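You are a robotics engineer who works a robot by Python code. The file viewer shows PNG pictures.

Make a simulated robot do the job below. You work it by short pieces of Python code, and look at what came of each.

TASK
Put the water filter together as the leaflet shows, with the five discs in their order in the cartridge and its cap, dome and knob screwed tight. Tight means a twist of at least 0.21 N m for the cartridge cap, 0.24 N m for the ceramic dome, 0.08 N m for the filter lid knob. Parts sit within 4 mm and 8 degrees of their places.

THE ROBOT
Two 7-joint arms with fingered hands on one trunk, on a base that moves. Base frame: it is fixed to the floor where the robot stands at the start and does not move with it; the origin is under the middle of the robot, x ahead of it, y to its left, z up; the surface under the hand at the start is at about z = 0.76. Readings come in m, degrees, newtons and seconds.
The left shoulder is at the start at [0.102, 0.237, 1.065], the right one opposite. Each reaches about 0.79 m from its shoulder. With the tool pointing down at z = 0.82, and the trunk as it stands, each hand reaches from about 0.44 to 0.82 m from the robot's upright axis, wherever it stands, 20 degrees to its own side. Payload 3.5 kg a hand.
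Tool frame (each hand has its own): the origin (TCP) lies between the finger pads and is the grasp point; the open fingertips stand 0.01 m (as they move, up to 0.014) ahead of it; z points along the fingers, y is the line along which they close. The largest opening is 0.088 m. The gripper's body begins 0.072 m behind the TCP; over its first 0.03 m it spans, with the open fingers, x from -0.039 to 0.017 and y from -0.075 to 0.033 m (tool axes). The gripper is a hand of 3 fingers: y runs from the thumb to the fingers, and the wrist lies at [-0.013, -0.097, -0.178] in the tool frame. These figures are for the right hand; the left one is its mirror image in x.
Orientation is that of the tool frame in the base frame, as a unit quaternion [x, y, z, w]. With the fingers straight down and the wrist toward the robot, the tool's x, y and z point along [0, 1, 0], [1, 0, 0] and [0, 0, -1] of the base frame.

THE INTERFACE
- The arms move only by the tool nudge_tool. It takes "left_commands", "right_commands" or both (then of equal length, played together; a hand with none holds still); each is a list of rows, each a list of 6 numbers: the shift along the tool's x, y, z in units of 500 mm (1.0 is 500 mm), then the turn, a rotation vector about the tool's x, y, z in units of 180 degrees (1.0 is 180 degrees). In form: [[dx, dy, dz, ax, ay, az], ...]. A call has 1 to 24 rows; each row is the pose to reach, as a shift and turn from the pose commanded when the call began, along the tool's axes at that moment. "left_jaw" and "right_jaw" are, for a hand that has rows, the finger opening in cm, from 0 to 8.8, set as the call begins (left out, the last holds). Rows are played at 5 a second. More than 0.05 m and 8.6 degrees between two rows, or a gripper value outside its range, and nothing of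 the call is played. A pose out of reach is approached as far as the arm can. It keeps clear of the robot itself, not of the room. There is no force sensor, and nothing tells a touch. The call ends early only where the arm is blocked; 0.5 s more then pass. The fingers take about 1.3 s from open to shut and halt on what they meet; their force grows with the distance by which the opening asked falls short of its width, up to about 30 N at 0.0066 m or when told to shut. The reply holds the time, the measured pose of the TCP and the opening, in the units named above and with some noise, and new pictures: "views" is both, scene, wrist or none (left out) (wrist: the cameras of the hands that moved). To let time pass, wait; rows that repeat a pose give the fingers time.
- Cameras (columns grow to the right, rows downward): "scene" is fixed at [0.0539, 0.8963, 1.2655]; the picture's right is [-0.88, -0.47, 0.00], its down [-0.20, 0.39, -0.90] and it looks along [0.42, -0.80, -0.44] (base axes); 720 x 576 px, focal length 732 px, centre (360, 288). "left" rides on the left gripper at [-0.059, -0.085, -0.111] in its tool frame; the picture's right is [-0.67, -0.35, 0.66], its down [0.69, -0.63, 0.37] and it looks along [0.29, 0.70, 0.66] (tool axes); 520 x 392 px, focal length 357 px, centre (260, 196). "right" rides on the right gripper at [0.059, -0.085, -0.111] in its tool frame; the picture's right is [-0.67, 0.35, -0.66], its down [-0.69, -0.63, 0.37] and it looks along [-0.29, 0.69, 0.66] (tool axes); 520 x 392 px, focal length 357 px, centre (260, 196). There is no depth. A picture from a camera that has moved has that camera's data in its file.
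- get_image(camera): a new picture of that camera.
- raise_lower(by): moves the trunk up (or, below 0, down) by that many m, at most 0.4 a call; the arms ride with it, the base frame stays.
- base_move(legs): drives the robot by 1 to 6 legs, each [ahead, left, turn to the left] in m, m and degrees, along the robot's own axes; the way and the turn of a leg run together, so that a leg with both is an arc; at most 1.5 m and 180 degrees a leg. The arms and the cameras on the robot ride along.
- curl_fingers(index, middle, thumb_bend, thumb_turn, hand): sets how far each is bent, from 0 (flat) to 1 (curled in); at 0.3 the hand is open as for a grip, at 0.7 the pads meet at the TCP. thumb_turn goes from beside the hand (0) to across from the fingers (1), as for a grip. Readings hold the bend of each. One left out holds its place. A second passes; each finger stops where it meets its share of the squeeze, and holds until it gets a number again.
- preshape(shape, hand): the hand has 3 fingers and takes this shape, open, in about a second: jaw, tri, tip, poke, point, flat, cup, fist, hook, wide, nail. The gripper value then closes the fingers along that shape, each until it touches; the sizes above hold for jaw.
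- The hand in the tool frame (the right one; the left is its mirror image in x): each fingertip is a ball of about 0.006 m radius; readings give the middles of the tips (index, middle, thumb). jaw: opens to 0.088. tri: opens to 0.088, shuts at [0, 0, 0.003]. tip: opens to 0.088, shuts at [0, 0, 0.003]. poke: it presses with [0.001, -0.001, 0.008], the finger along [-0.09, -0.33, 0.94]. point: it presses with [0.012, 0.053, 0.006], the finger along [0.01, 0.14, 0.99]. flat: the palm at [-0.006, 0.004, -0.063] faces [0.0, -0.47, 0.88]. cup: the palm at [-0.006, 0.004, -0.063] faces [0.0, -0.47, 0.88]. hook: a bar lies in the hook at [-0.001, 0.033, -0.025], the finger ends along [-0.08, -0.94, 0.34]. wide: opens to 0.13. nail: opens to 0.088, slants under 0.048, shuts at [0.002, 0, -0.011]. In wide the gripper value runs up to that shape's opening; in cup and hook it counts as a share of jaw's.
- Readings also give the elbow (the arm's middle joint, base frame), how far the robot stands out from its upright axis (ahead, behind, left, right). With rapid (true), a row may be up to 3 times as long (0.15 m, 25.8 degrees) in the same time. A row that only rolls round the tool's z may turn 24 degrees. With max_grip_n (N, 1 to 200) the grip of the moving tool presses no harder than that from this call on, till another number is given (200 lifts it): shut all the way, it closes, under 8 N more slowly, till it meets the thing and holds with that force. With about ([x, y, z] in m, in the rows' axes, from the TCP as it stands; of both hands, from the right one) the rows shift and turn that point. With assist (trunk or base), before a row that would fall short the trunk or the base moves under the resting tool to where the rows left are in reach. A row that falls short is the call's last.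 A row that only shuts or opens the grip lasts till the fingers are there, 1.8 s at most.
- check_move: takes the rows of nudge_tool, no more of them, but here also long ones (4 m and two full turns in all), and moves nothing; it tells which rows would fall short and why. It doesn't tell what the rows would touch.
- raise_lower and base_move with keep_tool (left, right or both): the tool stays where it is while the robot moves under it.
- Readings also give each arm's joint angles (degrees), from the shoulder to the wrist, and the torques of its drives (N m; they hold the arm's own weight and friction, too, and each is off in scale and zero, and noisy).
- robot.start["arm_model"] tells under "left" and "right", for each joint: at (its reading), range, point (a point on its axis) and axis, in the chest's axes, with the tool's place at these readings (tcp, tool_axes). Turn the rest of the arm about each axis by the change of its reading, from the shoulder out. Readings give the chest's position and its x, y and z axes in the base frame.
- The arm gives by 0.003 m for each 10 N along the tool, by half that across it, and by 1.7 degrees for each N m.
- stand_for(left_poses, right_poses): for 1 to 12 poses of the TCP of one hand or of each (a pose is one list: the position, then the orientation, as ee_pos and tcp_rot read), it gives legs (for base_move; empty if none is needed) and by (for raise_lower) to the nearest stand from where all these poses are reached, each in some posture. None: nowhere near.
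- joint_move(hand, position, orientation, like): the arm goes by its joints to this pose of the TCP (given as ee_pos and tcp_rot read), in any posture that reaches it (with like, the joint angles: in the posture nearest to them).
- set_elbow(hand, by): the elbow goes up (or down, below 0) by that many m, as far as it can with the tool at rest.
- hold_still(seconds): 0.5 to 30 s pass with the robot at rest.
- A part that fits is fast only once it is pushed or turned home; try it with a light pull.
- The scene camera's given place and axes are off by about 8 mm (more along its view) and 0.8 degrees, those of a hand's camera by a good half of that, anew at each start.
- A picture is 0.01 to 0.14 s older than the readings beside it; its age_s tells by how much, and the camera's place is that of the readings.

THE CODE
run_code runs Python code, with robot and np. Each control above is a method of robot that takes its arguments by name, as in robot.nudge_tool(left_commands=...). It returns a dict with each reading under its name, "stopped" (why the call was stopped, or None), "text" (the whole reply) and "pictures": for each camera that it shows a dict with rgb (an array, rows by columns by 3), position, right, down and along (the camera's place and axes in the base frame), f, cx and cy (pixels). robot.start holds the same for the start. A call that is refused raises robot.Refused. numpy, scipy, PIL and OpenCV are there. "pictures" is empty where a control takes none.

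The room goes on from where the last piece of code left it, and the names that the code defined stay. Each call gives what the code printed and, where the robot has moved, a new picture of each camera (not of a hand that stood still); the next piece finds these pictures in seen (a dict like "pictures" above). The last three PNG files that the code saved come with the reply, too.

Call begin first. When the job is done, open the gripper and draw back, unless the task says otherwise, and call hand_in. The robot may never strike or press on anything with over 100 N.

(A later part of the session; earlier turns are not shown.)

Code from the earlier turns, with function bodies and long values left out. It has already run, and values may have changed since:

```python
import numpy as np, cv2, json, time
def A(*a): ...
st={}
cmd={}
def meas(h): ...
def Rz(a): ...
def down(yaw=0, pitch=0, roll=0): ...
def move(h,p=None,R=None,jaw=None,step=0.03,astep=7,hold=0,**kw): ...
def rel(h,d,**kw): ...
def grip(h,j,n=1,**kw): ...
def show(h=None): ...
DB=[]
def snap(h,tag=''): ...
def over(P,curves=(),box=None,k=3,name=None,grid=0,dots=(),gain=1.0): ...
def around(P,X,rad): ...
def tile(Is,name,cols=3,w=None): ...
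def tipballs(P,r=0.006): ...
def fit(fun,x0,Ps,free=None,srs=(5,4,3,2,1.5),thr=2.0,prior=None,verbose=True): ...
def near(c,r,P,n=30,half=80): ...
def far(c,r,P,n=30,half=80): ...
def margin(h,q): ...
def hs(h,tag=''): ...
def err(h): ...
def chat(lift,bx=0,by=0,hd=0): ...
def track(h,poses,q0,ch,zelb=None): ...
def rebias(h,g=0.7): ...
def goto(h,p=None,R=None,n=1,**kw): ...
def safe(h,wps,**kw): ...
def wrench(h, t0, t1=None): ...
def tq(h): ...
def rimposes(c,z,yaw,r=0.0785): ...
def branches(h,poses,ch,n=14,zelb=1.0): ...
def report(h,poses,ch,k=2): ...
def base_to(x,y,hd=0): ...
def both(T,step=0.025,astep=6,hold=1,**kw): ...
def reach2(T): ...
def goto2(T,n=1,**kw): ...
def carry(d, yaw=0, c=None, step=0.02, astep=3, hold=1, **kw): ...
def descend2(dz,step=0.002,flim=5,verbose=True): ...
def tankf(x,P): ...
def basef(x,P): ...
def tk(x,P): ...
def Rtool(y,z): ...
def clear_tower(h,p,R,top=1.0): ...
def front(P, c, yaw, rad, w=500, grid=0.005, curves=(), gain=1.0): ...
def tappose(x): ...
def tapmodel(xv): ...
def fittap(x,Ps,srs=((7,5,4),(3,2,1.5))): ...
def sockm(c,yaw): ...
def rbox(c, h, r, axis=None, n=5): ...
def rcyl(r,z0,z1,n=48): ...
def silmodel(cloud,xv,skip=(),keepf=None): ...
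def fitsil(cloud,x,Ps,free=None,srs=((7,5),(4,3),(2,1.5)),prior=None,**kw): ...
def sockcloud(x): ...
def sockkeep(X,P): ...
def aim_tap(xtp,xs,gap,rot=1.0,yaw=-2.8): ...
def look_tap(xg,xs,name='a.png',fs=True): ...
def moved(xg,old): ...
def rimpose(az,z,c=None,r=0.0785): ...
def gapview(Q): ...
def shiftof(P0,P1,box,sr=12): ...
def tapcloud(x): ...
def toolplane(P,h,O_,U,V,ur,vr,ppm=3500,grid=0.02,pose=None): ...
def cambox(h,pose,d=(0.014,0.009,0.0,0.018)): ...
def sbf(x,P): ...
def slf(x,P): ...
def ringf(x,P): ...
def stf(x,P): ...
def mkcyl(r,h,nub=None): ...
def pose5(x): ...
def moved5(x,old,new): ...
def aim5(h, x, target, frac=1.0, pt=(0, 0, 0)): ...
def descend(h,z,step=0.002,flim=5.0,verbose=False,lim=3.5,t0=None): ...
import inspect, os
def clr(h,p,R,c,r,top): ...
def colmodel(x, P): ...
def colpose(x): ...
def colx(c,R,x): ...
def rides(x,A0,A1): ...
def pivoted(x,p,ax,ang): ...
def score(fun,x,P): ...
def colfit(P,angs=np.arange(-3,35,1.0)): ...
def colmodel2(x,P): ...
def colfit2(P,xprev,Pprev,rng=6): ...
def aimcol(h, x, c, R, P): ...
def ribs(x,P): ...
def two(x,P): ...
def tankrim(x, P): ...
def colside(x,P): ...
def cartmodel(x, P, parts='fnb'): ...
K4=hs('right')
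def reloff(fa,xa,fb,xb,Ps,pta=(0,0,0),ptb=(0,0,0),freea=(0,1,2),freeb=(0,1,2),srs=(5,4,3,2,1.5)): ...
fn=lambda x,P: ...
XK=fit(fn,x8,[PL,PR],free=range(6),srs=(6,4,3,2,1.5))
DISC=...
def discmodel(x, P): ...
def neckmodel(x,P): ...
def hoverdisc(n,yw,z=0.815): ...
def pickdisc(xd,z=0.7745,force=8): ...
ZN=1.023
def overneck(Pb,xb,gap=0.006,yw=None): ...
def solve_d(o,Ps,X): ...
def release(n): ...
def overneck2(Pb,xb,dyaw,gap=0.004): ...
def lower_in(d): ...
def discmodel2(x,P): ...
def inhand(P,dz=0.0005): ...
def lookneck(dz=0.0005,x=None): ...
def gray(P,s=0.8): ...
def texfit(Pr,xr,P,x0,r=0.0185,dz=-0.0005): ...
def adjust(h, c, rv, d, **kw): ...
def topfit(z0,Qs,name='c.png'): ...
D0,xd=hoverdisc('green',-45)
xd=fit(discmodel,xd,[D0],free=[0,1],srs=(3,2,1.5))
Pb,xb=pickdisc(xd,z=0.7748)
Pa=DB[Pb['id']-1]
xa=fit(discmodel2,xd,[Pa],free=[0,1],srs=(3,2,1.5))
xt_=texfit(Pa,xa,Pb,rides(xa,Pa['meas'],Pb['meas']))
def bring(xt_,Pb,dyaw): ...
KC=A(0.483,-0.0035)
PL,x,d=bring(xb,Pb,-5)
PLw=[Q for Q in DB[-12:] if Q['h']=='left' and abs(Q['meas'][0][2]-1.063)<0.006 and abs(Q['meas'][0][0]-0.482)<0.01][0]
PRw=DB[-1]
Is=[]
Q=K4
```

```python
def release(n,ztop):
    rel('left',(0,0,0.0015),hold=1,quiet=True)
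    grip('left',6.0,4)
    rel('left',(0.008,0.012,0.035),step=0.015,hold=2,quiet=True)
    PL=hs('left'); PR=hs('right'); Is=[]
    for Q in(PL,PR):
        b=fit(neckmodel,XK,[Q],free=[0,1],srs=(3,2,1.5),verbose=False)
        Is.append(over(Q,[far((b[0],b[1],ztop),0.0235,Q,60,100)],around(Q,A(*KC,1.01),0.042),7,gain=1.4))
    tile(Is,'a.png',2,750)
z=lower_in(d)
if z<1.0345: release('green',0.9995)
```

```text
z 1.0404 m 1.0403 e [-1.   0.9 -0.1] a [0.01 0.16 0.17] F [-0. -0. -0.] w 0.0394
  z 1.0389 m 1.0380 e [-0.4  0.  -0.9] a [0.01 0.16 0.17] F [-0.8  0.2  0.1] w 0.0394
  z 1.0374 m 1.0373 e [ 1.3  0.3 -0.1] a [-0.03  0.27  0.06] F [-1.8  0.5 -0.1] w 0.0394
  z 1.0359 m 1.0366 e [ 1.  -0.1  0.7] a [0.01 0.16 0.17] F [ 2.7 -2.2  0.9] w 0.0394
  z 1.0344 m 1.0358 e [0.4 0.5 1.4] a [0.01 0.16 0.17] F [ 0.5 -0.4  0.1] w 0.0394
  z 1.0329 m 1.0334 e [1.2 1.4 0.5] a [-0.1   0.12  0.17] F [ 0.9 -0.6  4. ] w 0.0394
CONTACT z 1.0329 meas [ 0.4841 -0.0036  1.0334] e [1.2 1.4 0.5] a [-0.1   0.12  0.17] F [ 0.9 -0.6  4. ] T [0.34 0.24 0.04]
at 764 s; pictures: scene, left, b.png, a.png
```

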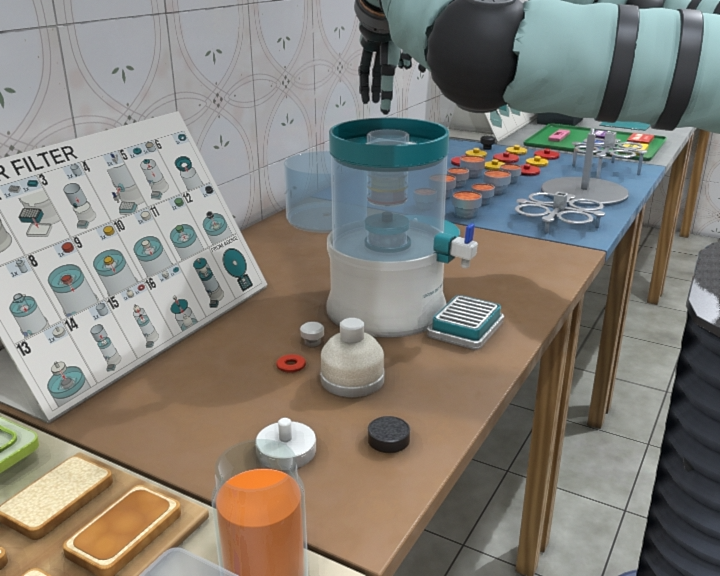

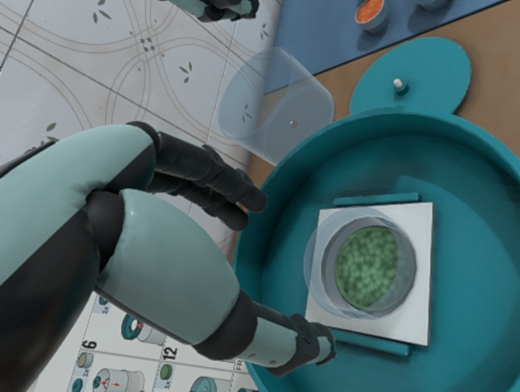

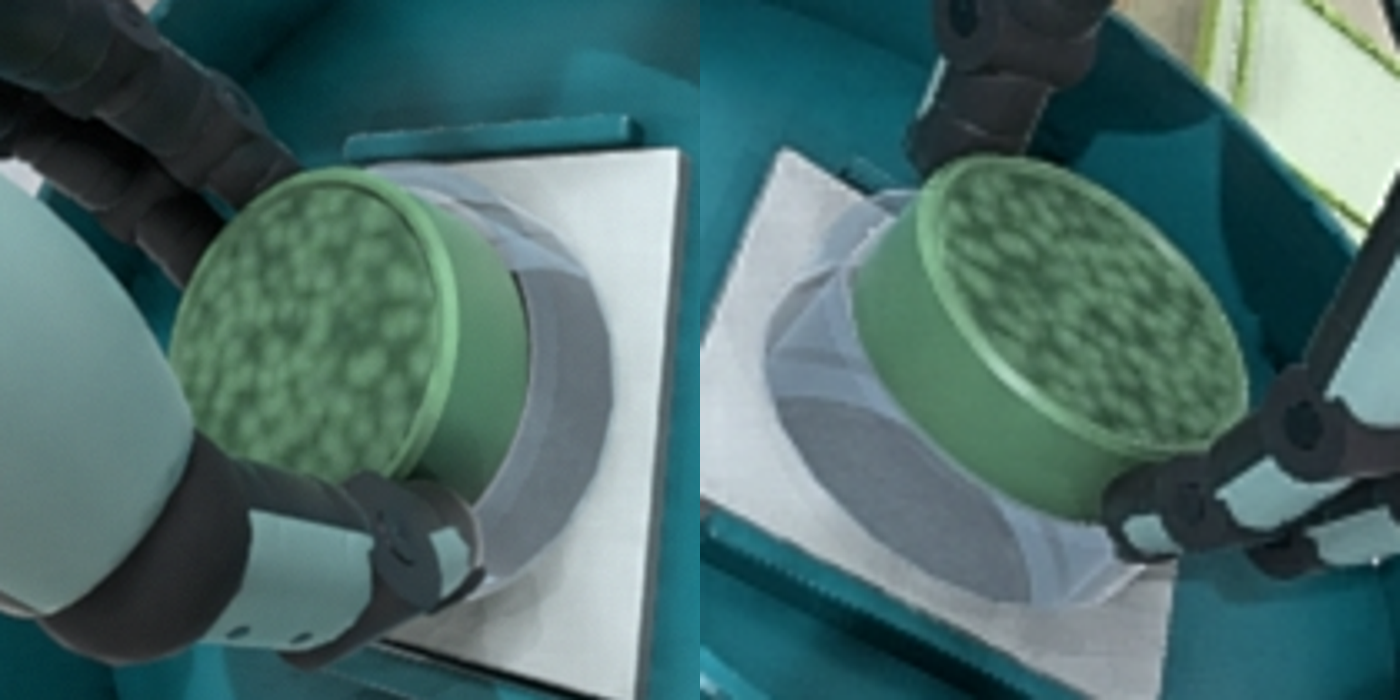

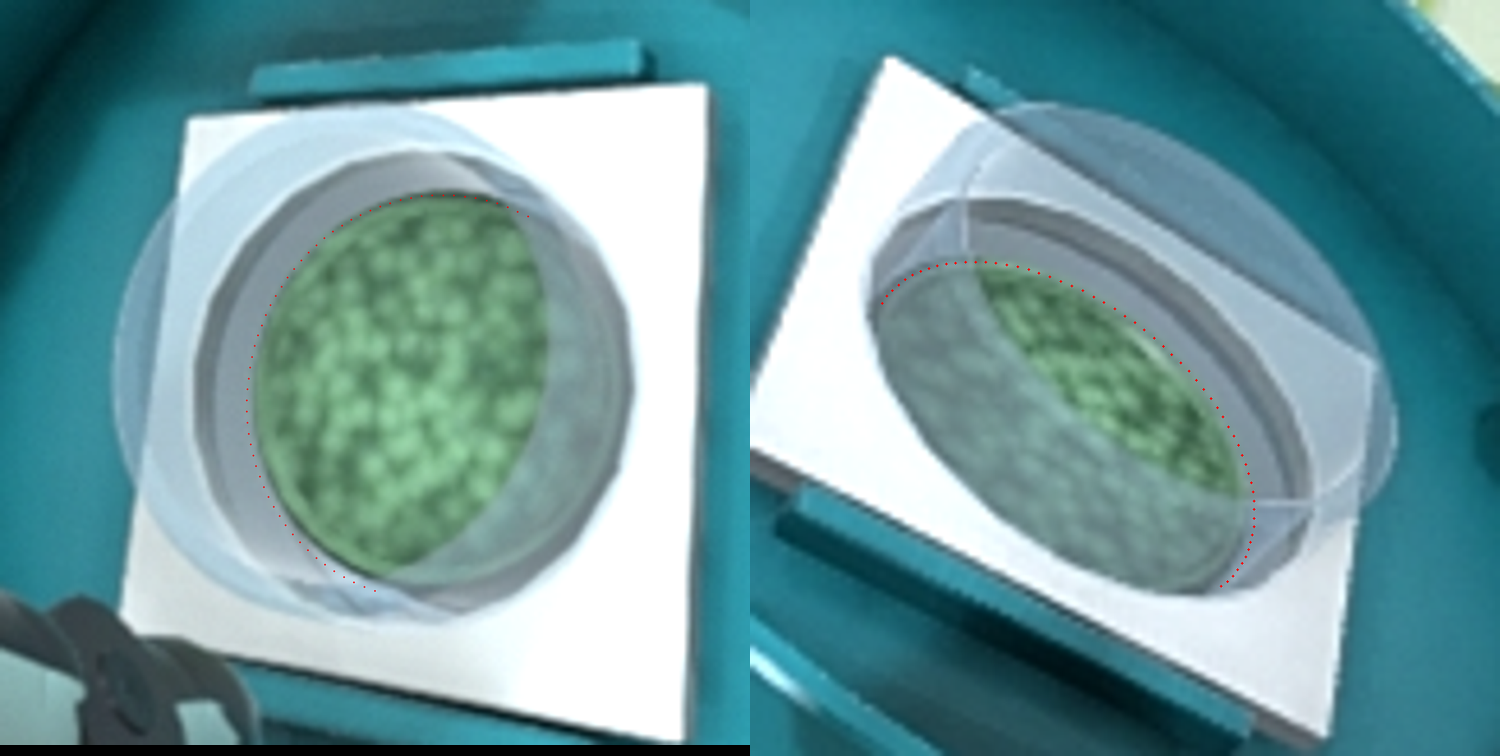

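```python
safe('left',[(A(0.43,0.20,1.07),down(-40)),(A(0.35,0.28,0.92),down(-30))])
D0,xd=hoverdisc('black',-30); xd[7]=0.0148; xd=fit(discmodel2,xd,[D0],free=[0,1],srs=(3,2,1.5))
Pb,xb=pickdisc(xd,z=0.7753); os.replace('a.png','b.png'); Pa=DB[Pb['id']-1]; xa=fit(discmodel2,xd,[Pa],free=[0,1],srs=(3,2,1.5))
xt_=texfit(Pa,xa,Pb,rides(xa,Pa['meas'],Pb['meas']))
print('plain ride',rides(xa,Pa['meas'],Pb['meas'])[:6])
```

```text
n 73 med 0.38 [0.3408 0.2879 0.775  0.     0.     0.     0.0235 0.016 ]
   n 57 med 0.29 [0.3409 0.2878 0.775  0.     0.     0.     0.0235 0.0148]
at [0.3407 0.2873 0.7772] e [0.3 0.3 1.9]
at grip [-0.0011  0.0011 -0.0002]
   n 51 med 0.20 [0.3396 0.2881 0.775  0.     0.     0.     0.0235 0.0148]
w 0.0399 [[-0.0044, 0.0262, 0.0032], [0.01, 0.0238, 0.0025], [-0.0011, -0.0279, 0.003]]
   n 42 med 0.13 [ 0.34    0.2871  0.8045 -0.125   0.6407  0.1566  0.0235  0.0148]
w 0.0394
   n 33 med 0.11 [0.3397 0.288  0.775  0.     0.     0.     0.0235 0.0148]
texfit [ 0.3391  0.2871  0.8063 -0.3365 -0.0133 -0.0945] ncc 0.97 3958
plain ride [ 0.3399  0.2866  0.8069 -0.0989 -0.0574  0.1566]
at 778 s; pictures: scene, left, b.png
```

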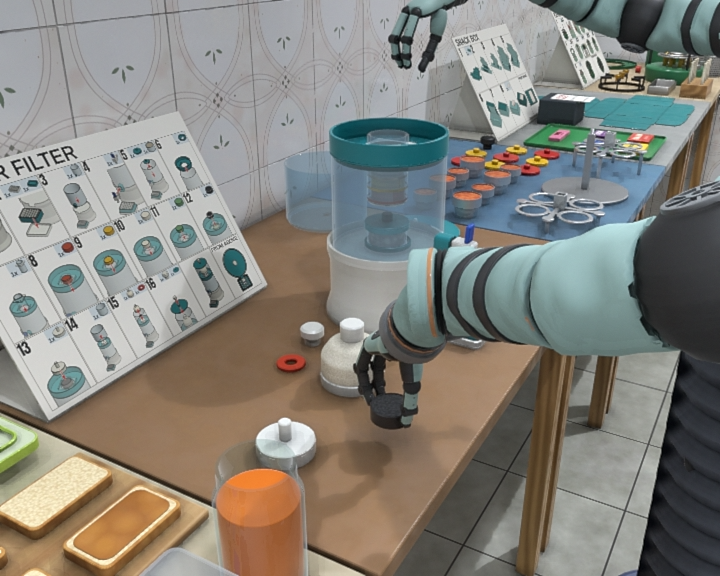

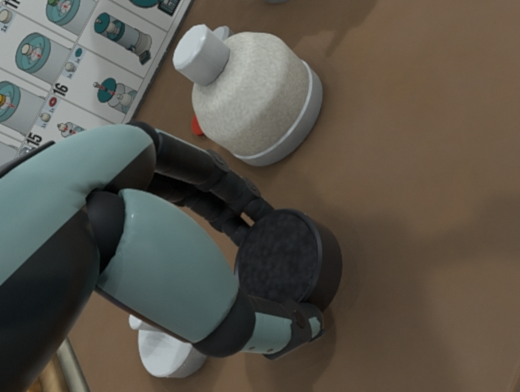

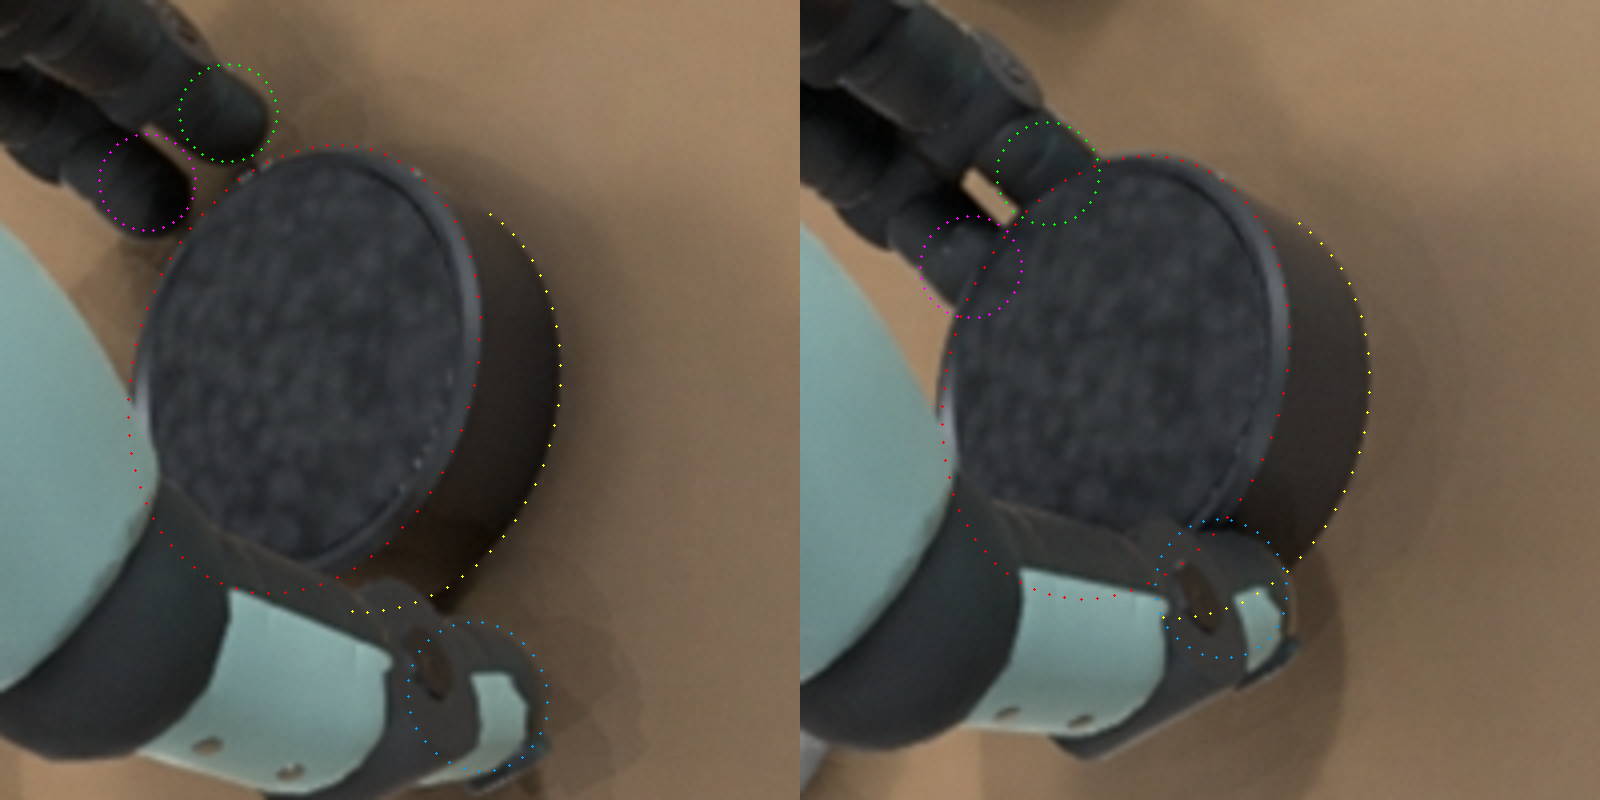

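```python
PL,x,d=bring(xt_,Pb,-20); os.replace('a.png','c.png')
if np.hypot(d[0],d[1])<0.002 and np.hypot(x[3],x[4])<2.5:
    z=lower_in(d)
    if z<1.0345: release('black',1.016)
```

```text
n 107 med 0.35 [  0.483   -0.0028   1.0442   0.7774  -0.9505 -20.111    0.0235   0.0148]
left a [  0.4844  -0.0038   1.0442   0.7774  -0.9505 -20.111 ] b [ 0.4829 -0.0043  1.0066  0.      0.     -2.5565] d mm [1.7 0.7 5.9] med 0.25 0.39
right a [  0.4829  -0.0029   1.0442   0.7774  -0.9505 -20.111 ] b [ 0.4819 -0.0035  1.0066  0.      0.     -2.5565] d mm [1.2 0.8 5.9] med 0.34 0.20
offset mm [1.3 0.7 6. ]
  z 1.0420 m 1.0429 e [ 1.6 -0.3  0.9] a [-0.05 -0.02 -0.02] F [-0. -0. -0.] w 0.0391
  z 1.0405 m 1.0405 e [2.7 0.1 0. ] a [-0.05 -0.02 -0.02] F [-0.9 -0.1 -0.5] w 0.0391
  z 1.0390 m 1.0387 e [ 1.6  0.8 -0.3] a [-0.05 -0.02 -0.02] F [ 2. -2.  0.] w 0.0391
  z 1.0375 m 1.0373 e [ 2.4  0.4 -0.2] a [-0.05 -0.02 -0.02] F [-2.6  1.1 -0.1] w 0.0391
  z 1.0360 m 1.0361 e [2.4 0.4 0.1] a [-0.05 -0.02 -0.02] F [ 0.3 -0.4  0.1] w 0.0392
  z 1.0345 m 1.0343 e [ 0.4  0.5 -0.2] a [ 0.06  0.02 -0.12] F [ 1.8 -1.3  0. ] w 0.0392
  z 1.0330 m 1.0350 e [1.1 0.  2. ] a [-0.05 -0.02 -0.12] F [ 1.5 -0.6  3.4] w 0.0392
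CONTACT z 1.0330 meas [ 0.4833 -0.0045  1.035 ] e [1.1 0.  2. ] a [-0.05 -0.02 -0.12] F [ 1.5 -0.6  3.4] T [ 0.29  0.38 -0.14]
at 791 s; pictures: scene, left, c.png, b.png
```

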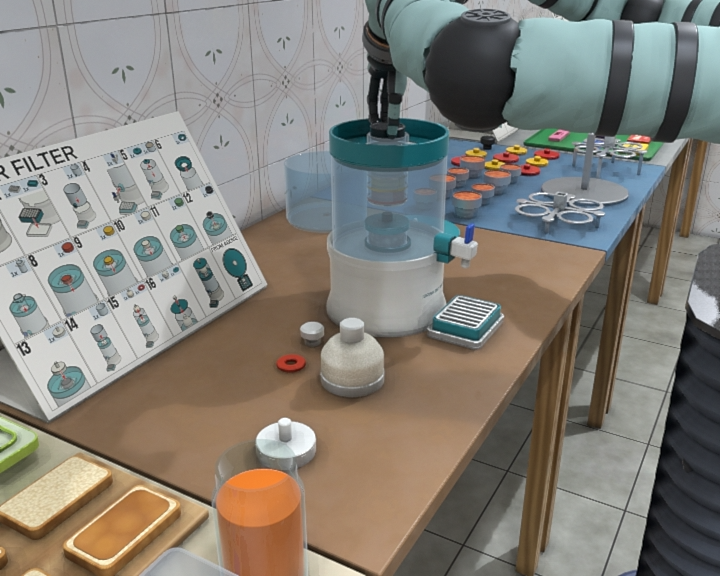

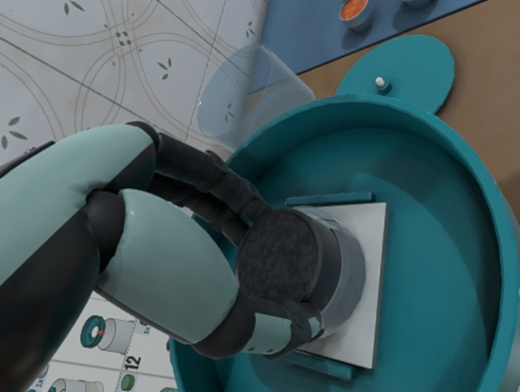

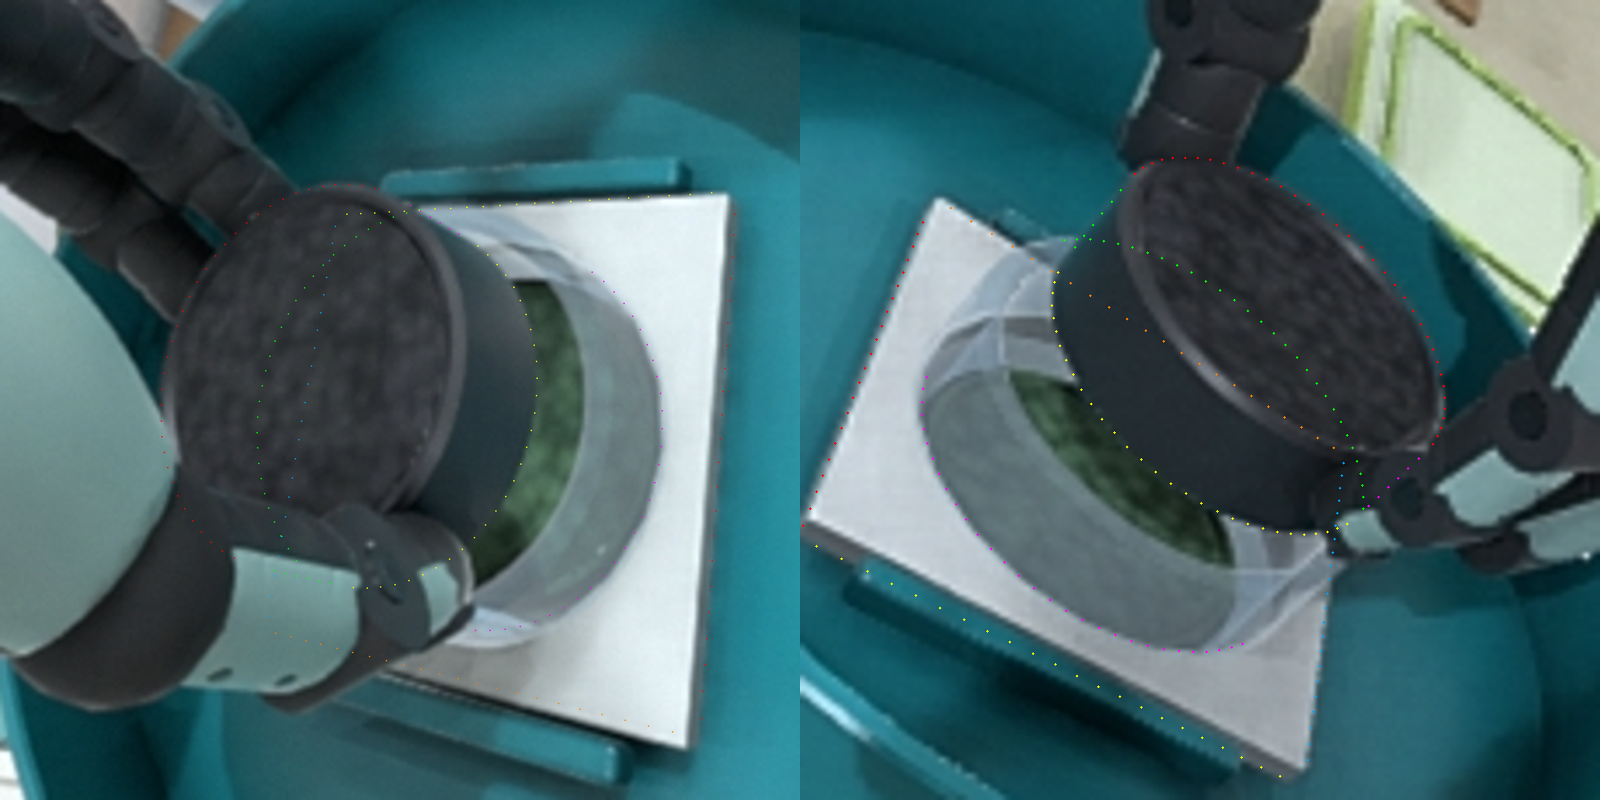

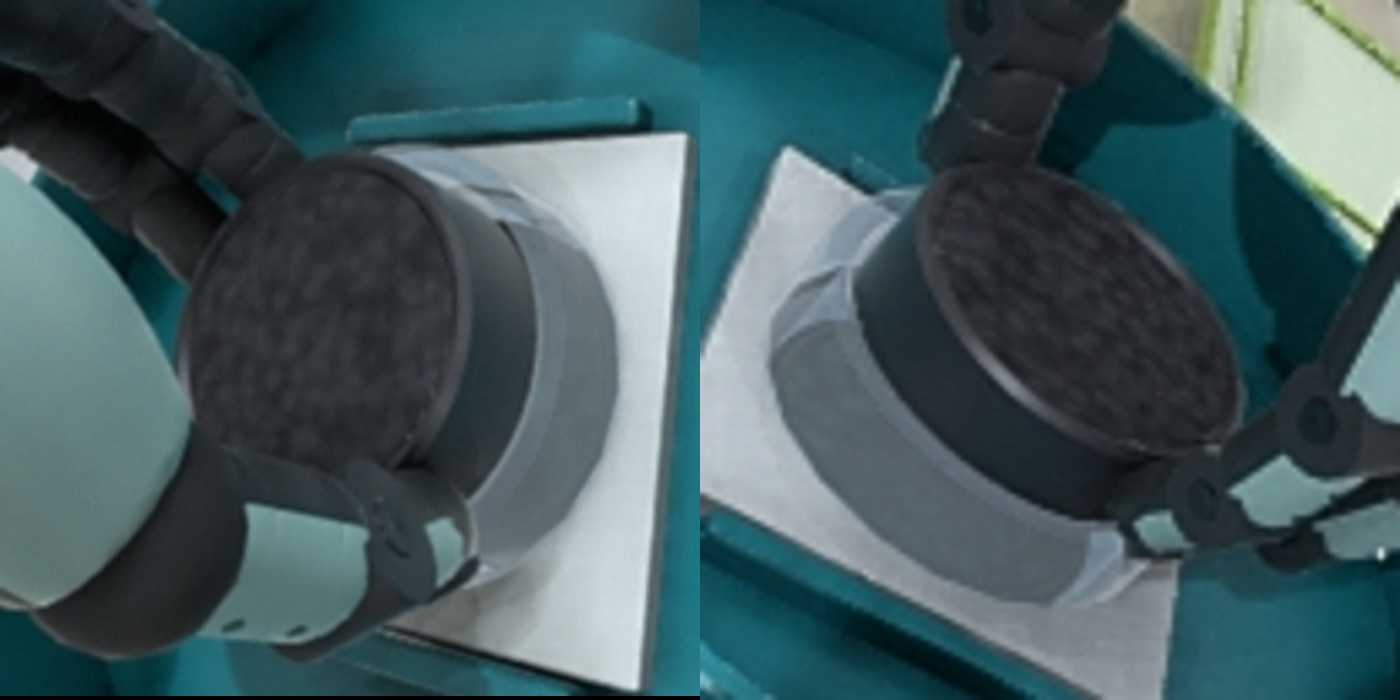

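```python
release('black',1.016); os.replace('a.png','b.png')
safe('left',[(A(0.46,0.22,1.07),down(-10)),(A(0.435,0.35,0.90),down(10))],jaw=8.2)
goto('left',A(*DISC['cap'],0.835),down(10),step=0.02); C0=hs('left'); show('left')
open('lib18.py','a').write('''
def capmodel(x,P,stem=True): # cx cy ztop rx ry yaw r h rs hs
    c,R=colpose(x); Q={'position':R.inv().apply(P['position']-c)}; r,h_,rs,hs_=x[6:10]; cam=Q['position']; a=np.arctan2(cam[1],cam[0]); D=np.hypot(cam[0],cam[1])
    out=[far((0,0,-0.0005),r,Q,40,92),near((0,0,-h_),r,Q,36,72)]
    for s_ in(-1,1):
        b=a+s_*np.arccos(min(.99,r/D)); e_=A(np.cos(b),np.sin(b),0)*r; out.append(np.linspace(e_-A(0,0,0.002),e_-A(0,0,h_-0.002),6))
    if stem:
        out.append(far((0,0,hs_-0.0005),rs,Q,12,80))
        for s_ in(-1,1):
            b=a+s_*np.arccos(min(.99,rs/D)); e_=A(np.cos(b),np.sin(b),0)*rs; out.append(np.linspace(e_+A(0,0,0.002),e_+A(0,0,hs_-0.002),10))
    return [c+R.apply(o) for o in out]
''');exec(open('lib18.py').read())
xcap=fit(capmodel,A(*DISC['cap'],0.7755,0,0,0,0.0324,0.0165,0.0064,0.0225),[C0],free=[0,1,6,7,8,9],srs=(5,4,3,2,1.5),prior=[.003]*3+[1,1,1]+[.001]*4)
over(C0,capmodel(xcap,C0)+tipballs(C0),(200,150,440,390),4,'a.png')
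```

```text
left p [0.4298 0.3543 0.834 ] err mm [-0.9 -0.8 -1. ] aerr [ 0.01 -0.16 -0.02] w 0.0812 q [58.2, 79.9, -70.5, 101.9, 60.2, -53.6, 82.0] elb [0.0983, 0.4801, 1.128]
   n 114 med 0.16 [0.4307 0.355  0.7755 0.     0.     0.     0.0319 0.0162 0.0071 0.022 ]
at 801 s; pictures: scene, left, b.png, a.png
```

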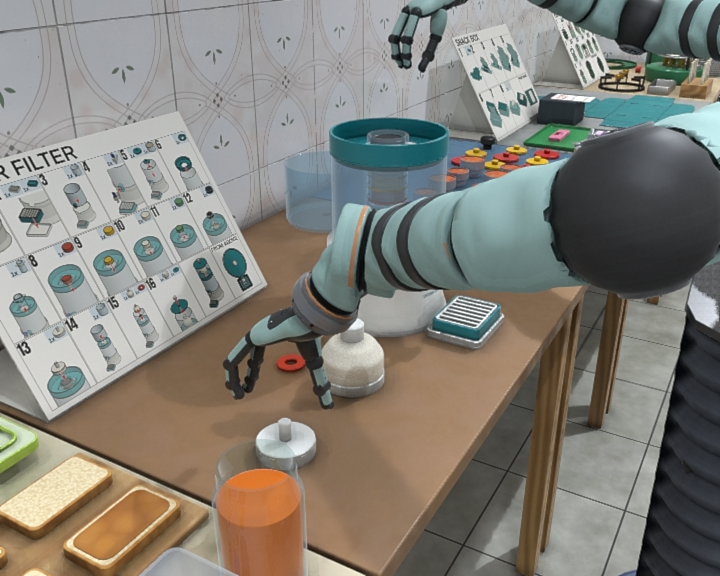

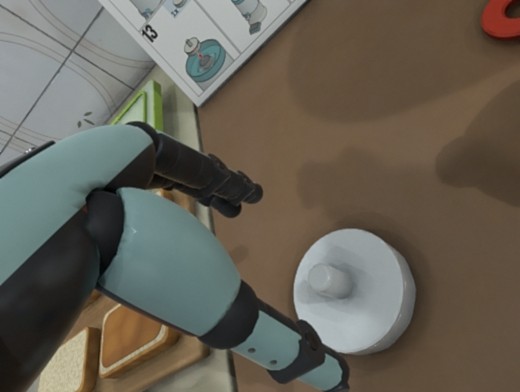

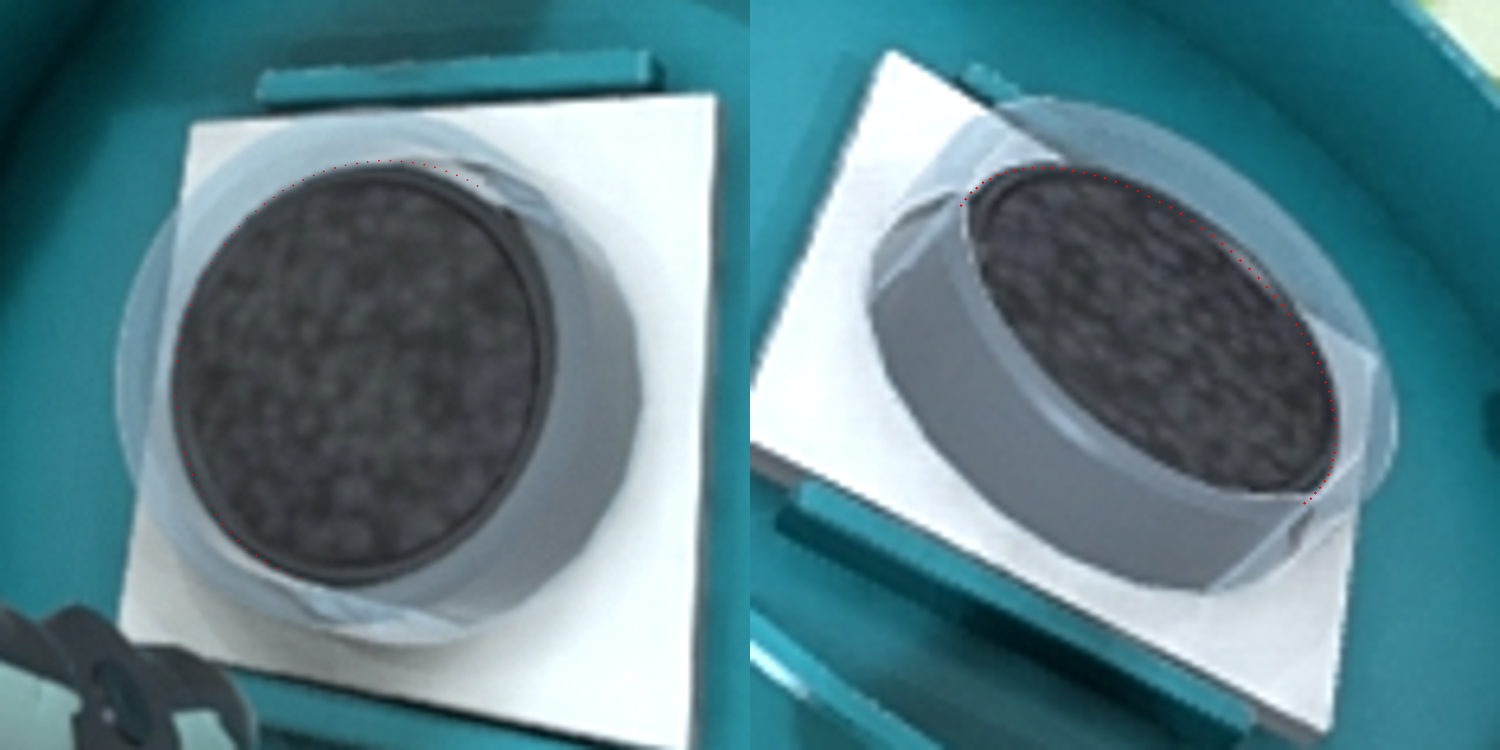

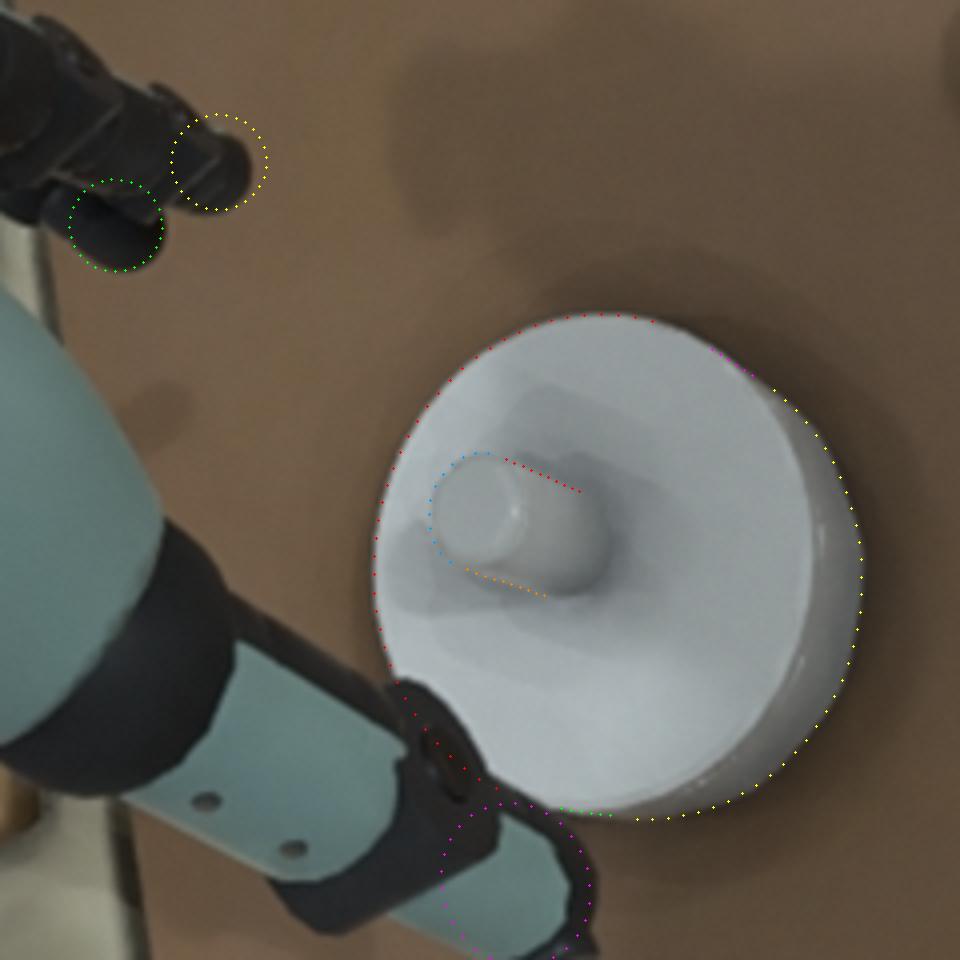

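```python
grip('left',7.7,2)
R=down(10); p=A(xcap[0],xcap[1],0.7735)+R.apply([-0.001,0.0005,0])
goto('left',p+A(0,0,0.02),R,step=0.012)
if descend('left',0.7745,step=0.004,flim=4):
    goto('left',p,R); print(meas('left')[0]-p)
    C1=hs('left'); x1=fit(capmodel,xcap,[C1],free=[0,1],srs=(4,3,2,1.5))
    grip('left',0,3,max_grip_n=22); print('w',st['left_grip_width'],st['left_fingertips'])
    rel('left',(0,0,0.012),step=0.004,quiet=True); rel('left',(0,0,0.02),step=0.01,hold=2,quiet=True)
    C2=hs('left'); x2=fit(capmodel,rides(x1,C1['meas'],C2['meas']),[C2],free=range(5),srs=(7,5,4,3,2,1.5),prior=[.003,.003,.001,3,3]+[1]*5); print('w',st['left_grip_width'],'ride',rides(x1,C1['meas'],C2['meas'])[:5])
    tile([over(Q,capmodel(x,Q)+tipballs(Q),(180,170,400,390),4,gain=1.2) for Q,x in((C1,x1),(C2,x2))],'a.png',2)
```

```text
at [0.4315 0.3547 0.7748] e [0.2 0.6 0.3]
[ 0.0011 -0.0001  0.0005]
   n 57 med 0.38 [0.4312 0.3559 0.7755 0.     0.     0.     0.0319 0.0162 0.0071 0.022 ]
w 0.0619 [[-0.0045, 0.0371, 0.0048], [0.0097, 0.0356, 0.0033], [-0.0011, -0.0321, 0.0033]]
   n 52 med 0.35 [ 0.4297  0.3536  0.8172 -2.5035  6.7377 -0.0885  0.0319  0.0162  0.0071  0.022 ]
w 0.0597 ride [ 0.4305  0.356   0.8083  0.2488 -0.0596]
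at 811 s; pictures: scene, left, a.png
```

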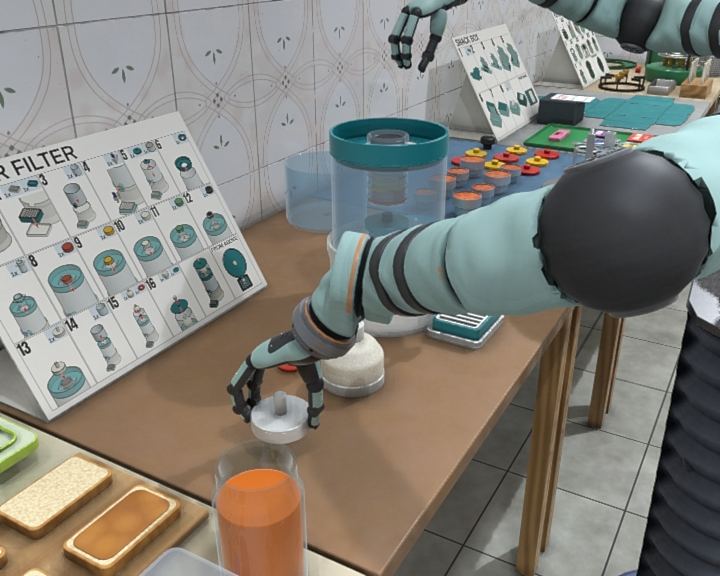

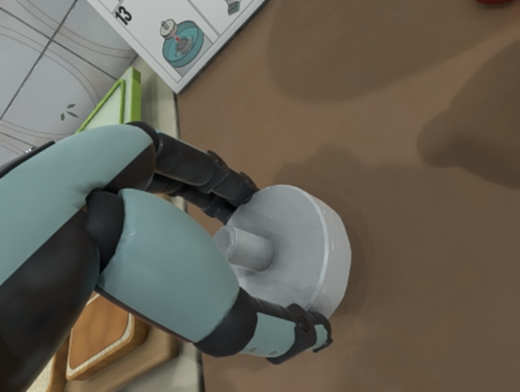

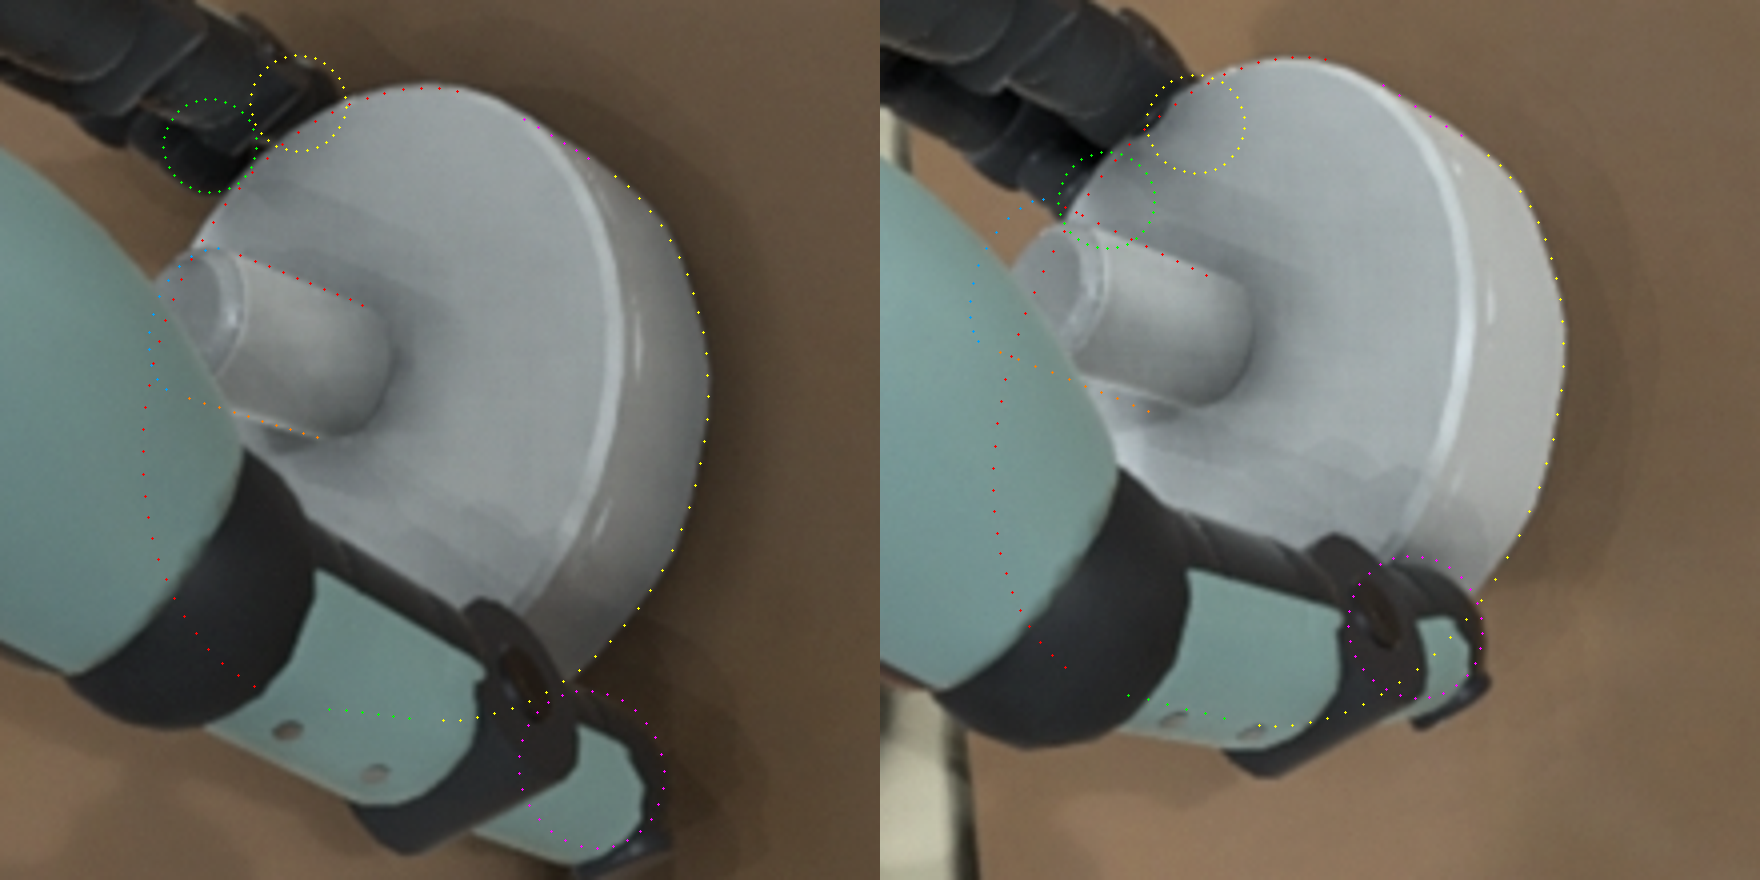

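```python
safe('left',[(A(0.44,0.34,0.92),down(10)),(A(0.46,0.17,1.075),down(-20)),(A(KC[0]-0.002,KC[1]+0.002,1.075),down(-40))],step=0.025)
goto('left',A(KC[0]-0.002,KC[1]+0.002,1.05),down(-40),step=0.01)
PL=hs('left'); PR=hs('right'); Ps=snap('scene')
x0=rides(x1,C1['meas'],PL['meas']); x0[:3]+=PL['meas'][1].apply([0,0.002,0])
xa_=fit(capmodel,x0,[PR],free=range(5),srs=(7,5,4,3,2,1.5),prior=[.003,.003,.001,3,3]+[1]*5)
x3=fit(capmodel,xa_,[PL,PR],free=range(5),srs=(7,5,4,3,2,1.5),prior=[.003,.003,.001,3,3]+[1]*5)
tile([over(Q,capmodel(x3,Q)+neckmodel(XK,Q),around(Q,A(*KC,1.04),0.055),6,gain=1.2) for Q in(PL,PR)],'a.png',2,900)
```

```text
n 117 med 0.17 [  0.4846  -0.0008   1.0517  -2.4476   2.447  -49.9072   0.0319   0.0162   0.0071   0.022 ]
   n 150 med 0.21 [  0.4849  -0.0003   1.0514  -2.3394   2.3918 -49.9072   0.0319   0.0162   0.0071   0.022 ]
at 818 s; pictures: scene, left, a.png
```

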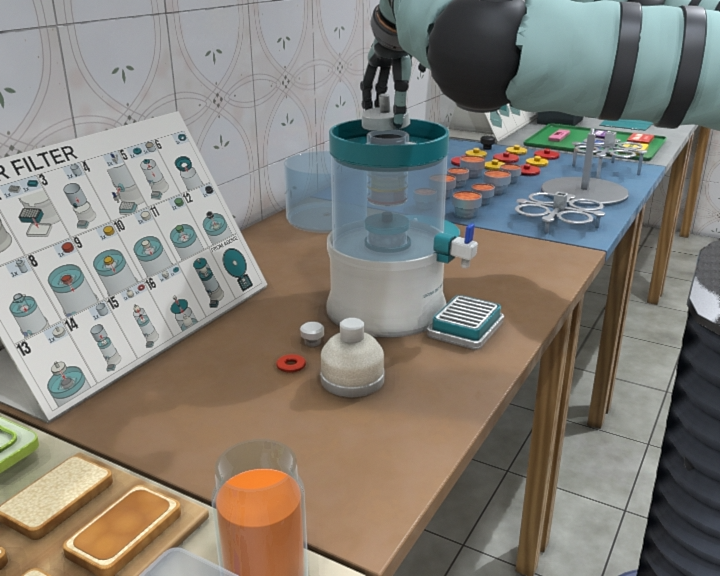

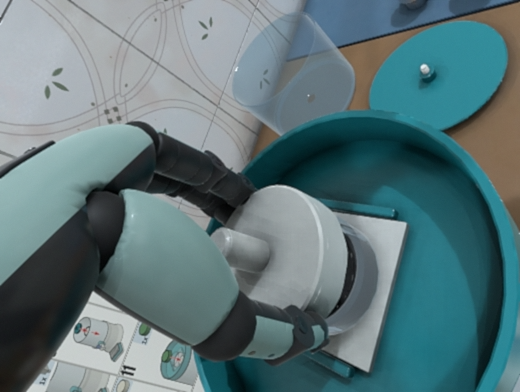

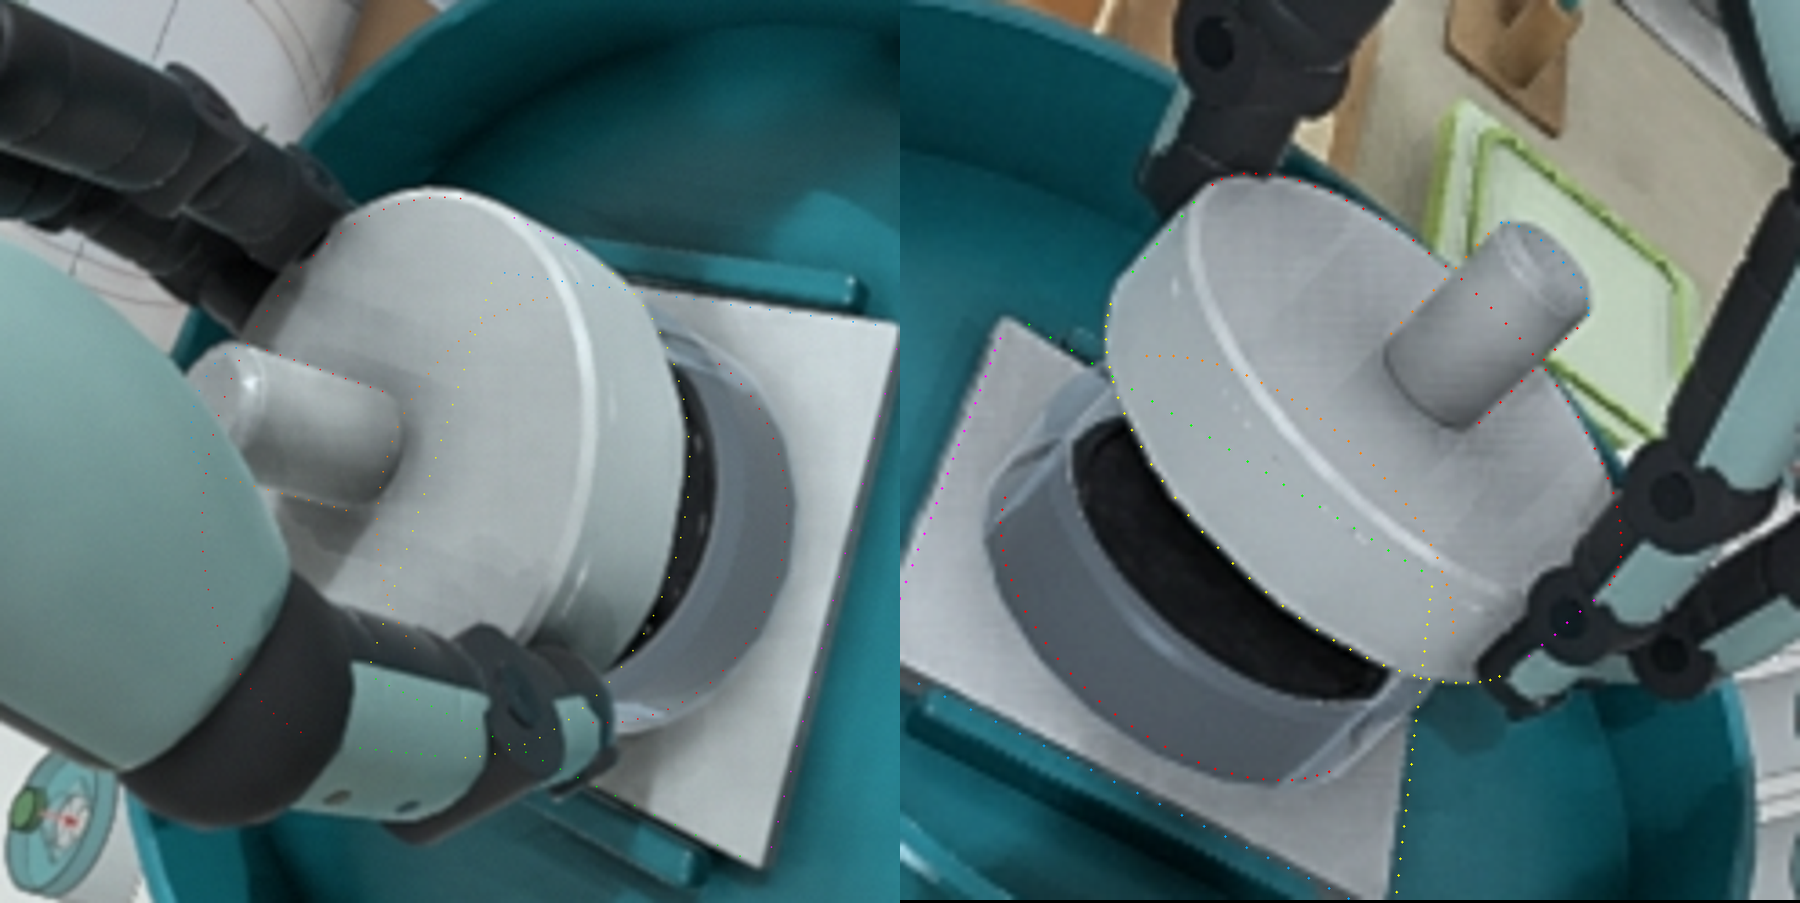

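```python
CH={'x':x3.copy(),'P':PL}
for lift,bx,by in[(0.08,-0.11,-0.025),(0.08,-0.05,-0.025),(0.12,-0.05,0.0),(0.12,-0.07,-0.05)]:
    ch=chat(lift,bx,by); t=track('left',[(A(*KC,1.03),down(y)) for y in(-40,0,20,40,55)],st['left_joint angles'],ch,zelb=1.0); t2=track('left',[(A(*KC,1.03),down(y)) for y in(-40,-80,-100,-115)],st['left_joint angles'],ch,zelb=1.0)
    print(lift,bx,by,[None if tt is None else [(int(margin('left',q).min()),int(margin('left',q).argmin())+1) for q in tt] for tt in(t,t2)])
print(st["left joints allow a turn about the tool's z of"])
```

```text
0.08 -0.11 -0.025 [[(60, 4), (57, 4), (47, 7), (31, 7), (22, 7)], [(60, 4), (48, 5), (40, 5), (22, 4)]]
0.08 -0.05 -0.025 [[(43, 4), (41, 4), (35, 7), (23, 7), (16, 7)], [(43, 4), (46, 5), (35, 5), (26, 5)]]
0.12 -0.05 0.0 [[(48, 4), (48, 4), (34, 7), (23, 7), (16, 7)], [(48, 4), (51, 5), (41, 5), (34, 5)]]
0.12 -0.07 -0.05 [[(49, 4), (46, 4), (40, 7), (25, 7), (18, 7)], [(49, 4), (50, 5), (40, 5), (32, 5)]]
[70.0, -120.0]
at 818 s; pictures: none, as the robot has not moved
```

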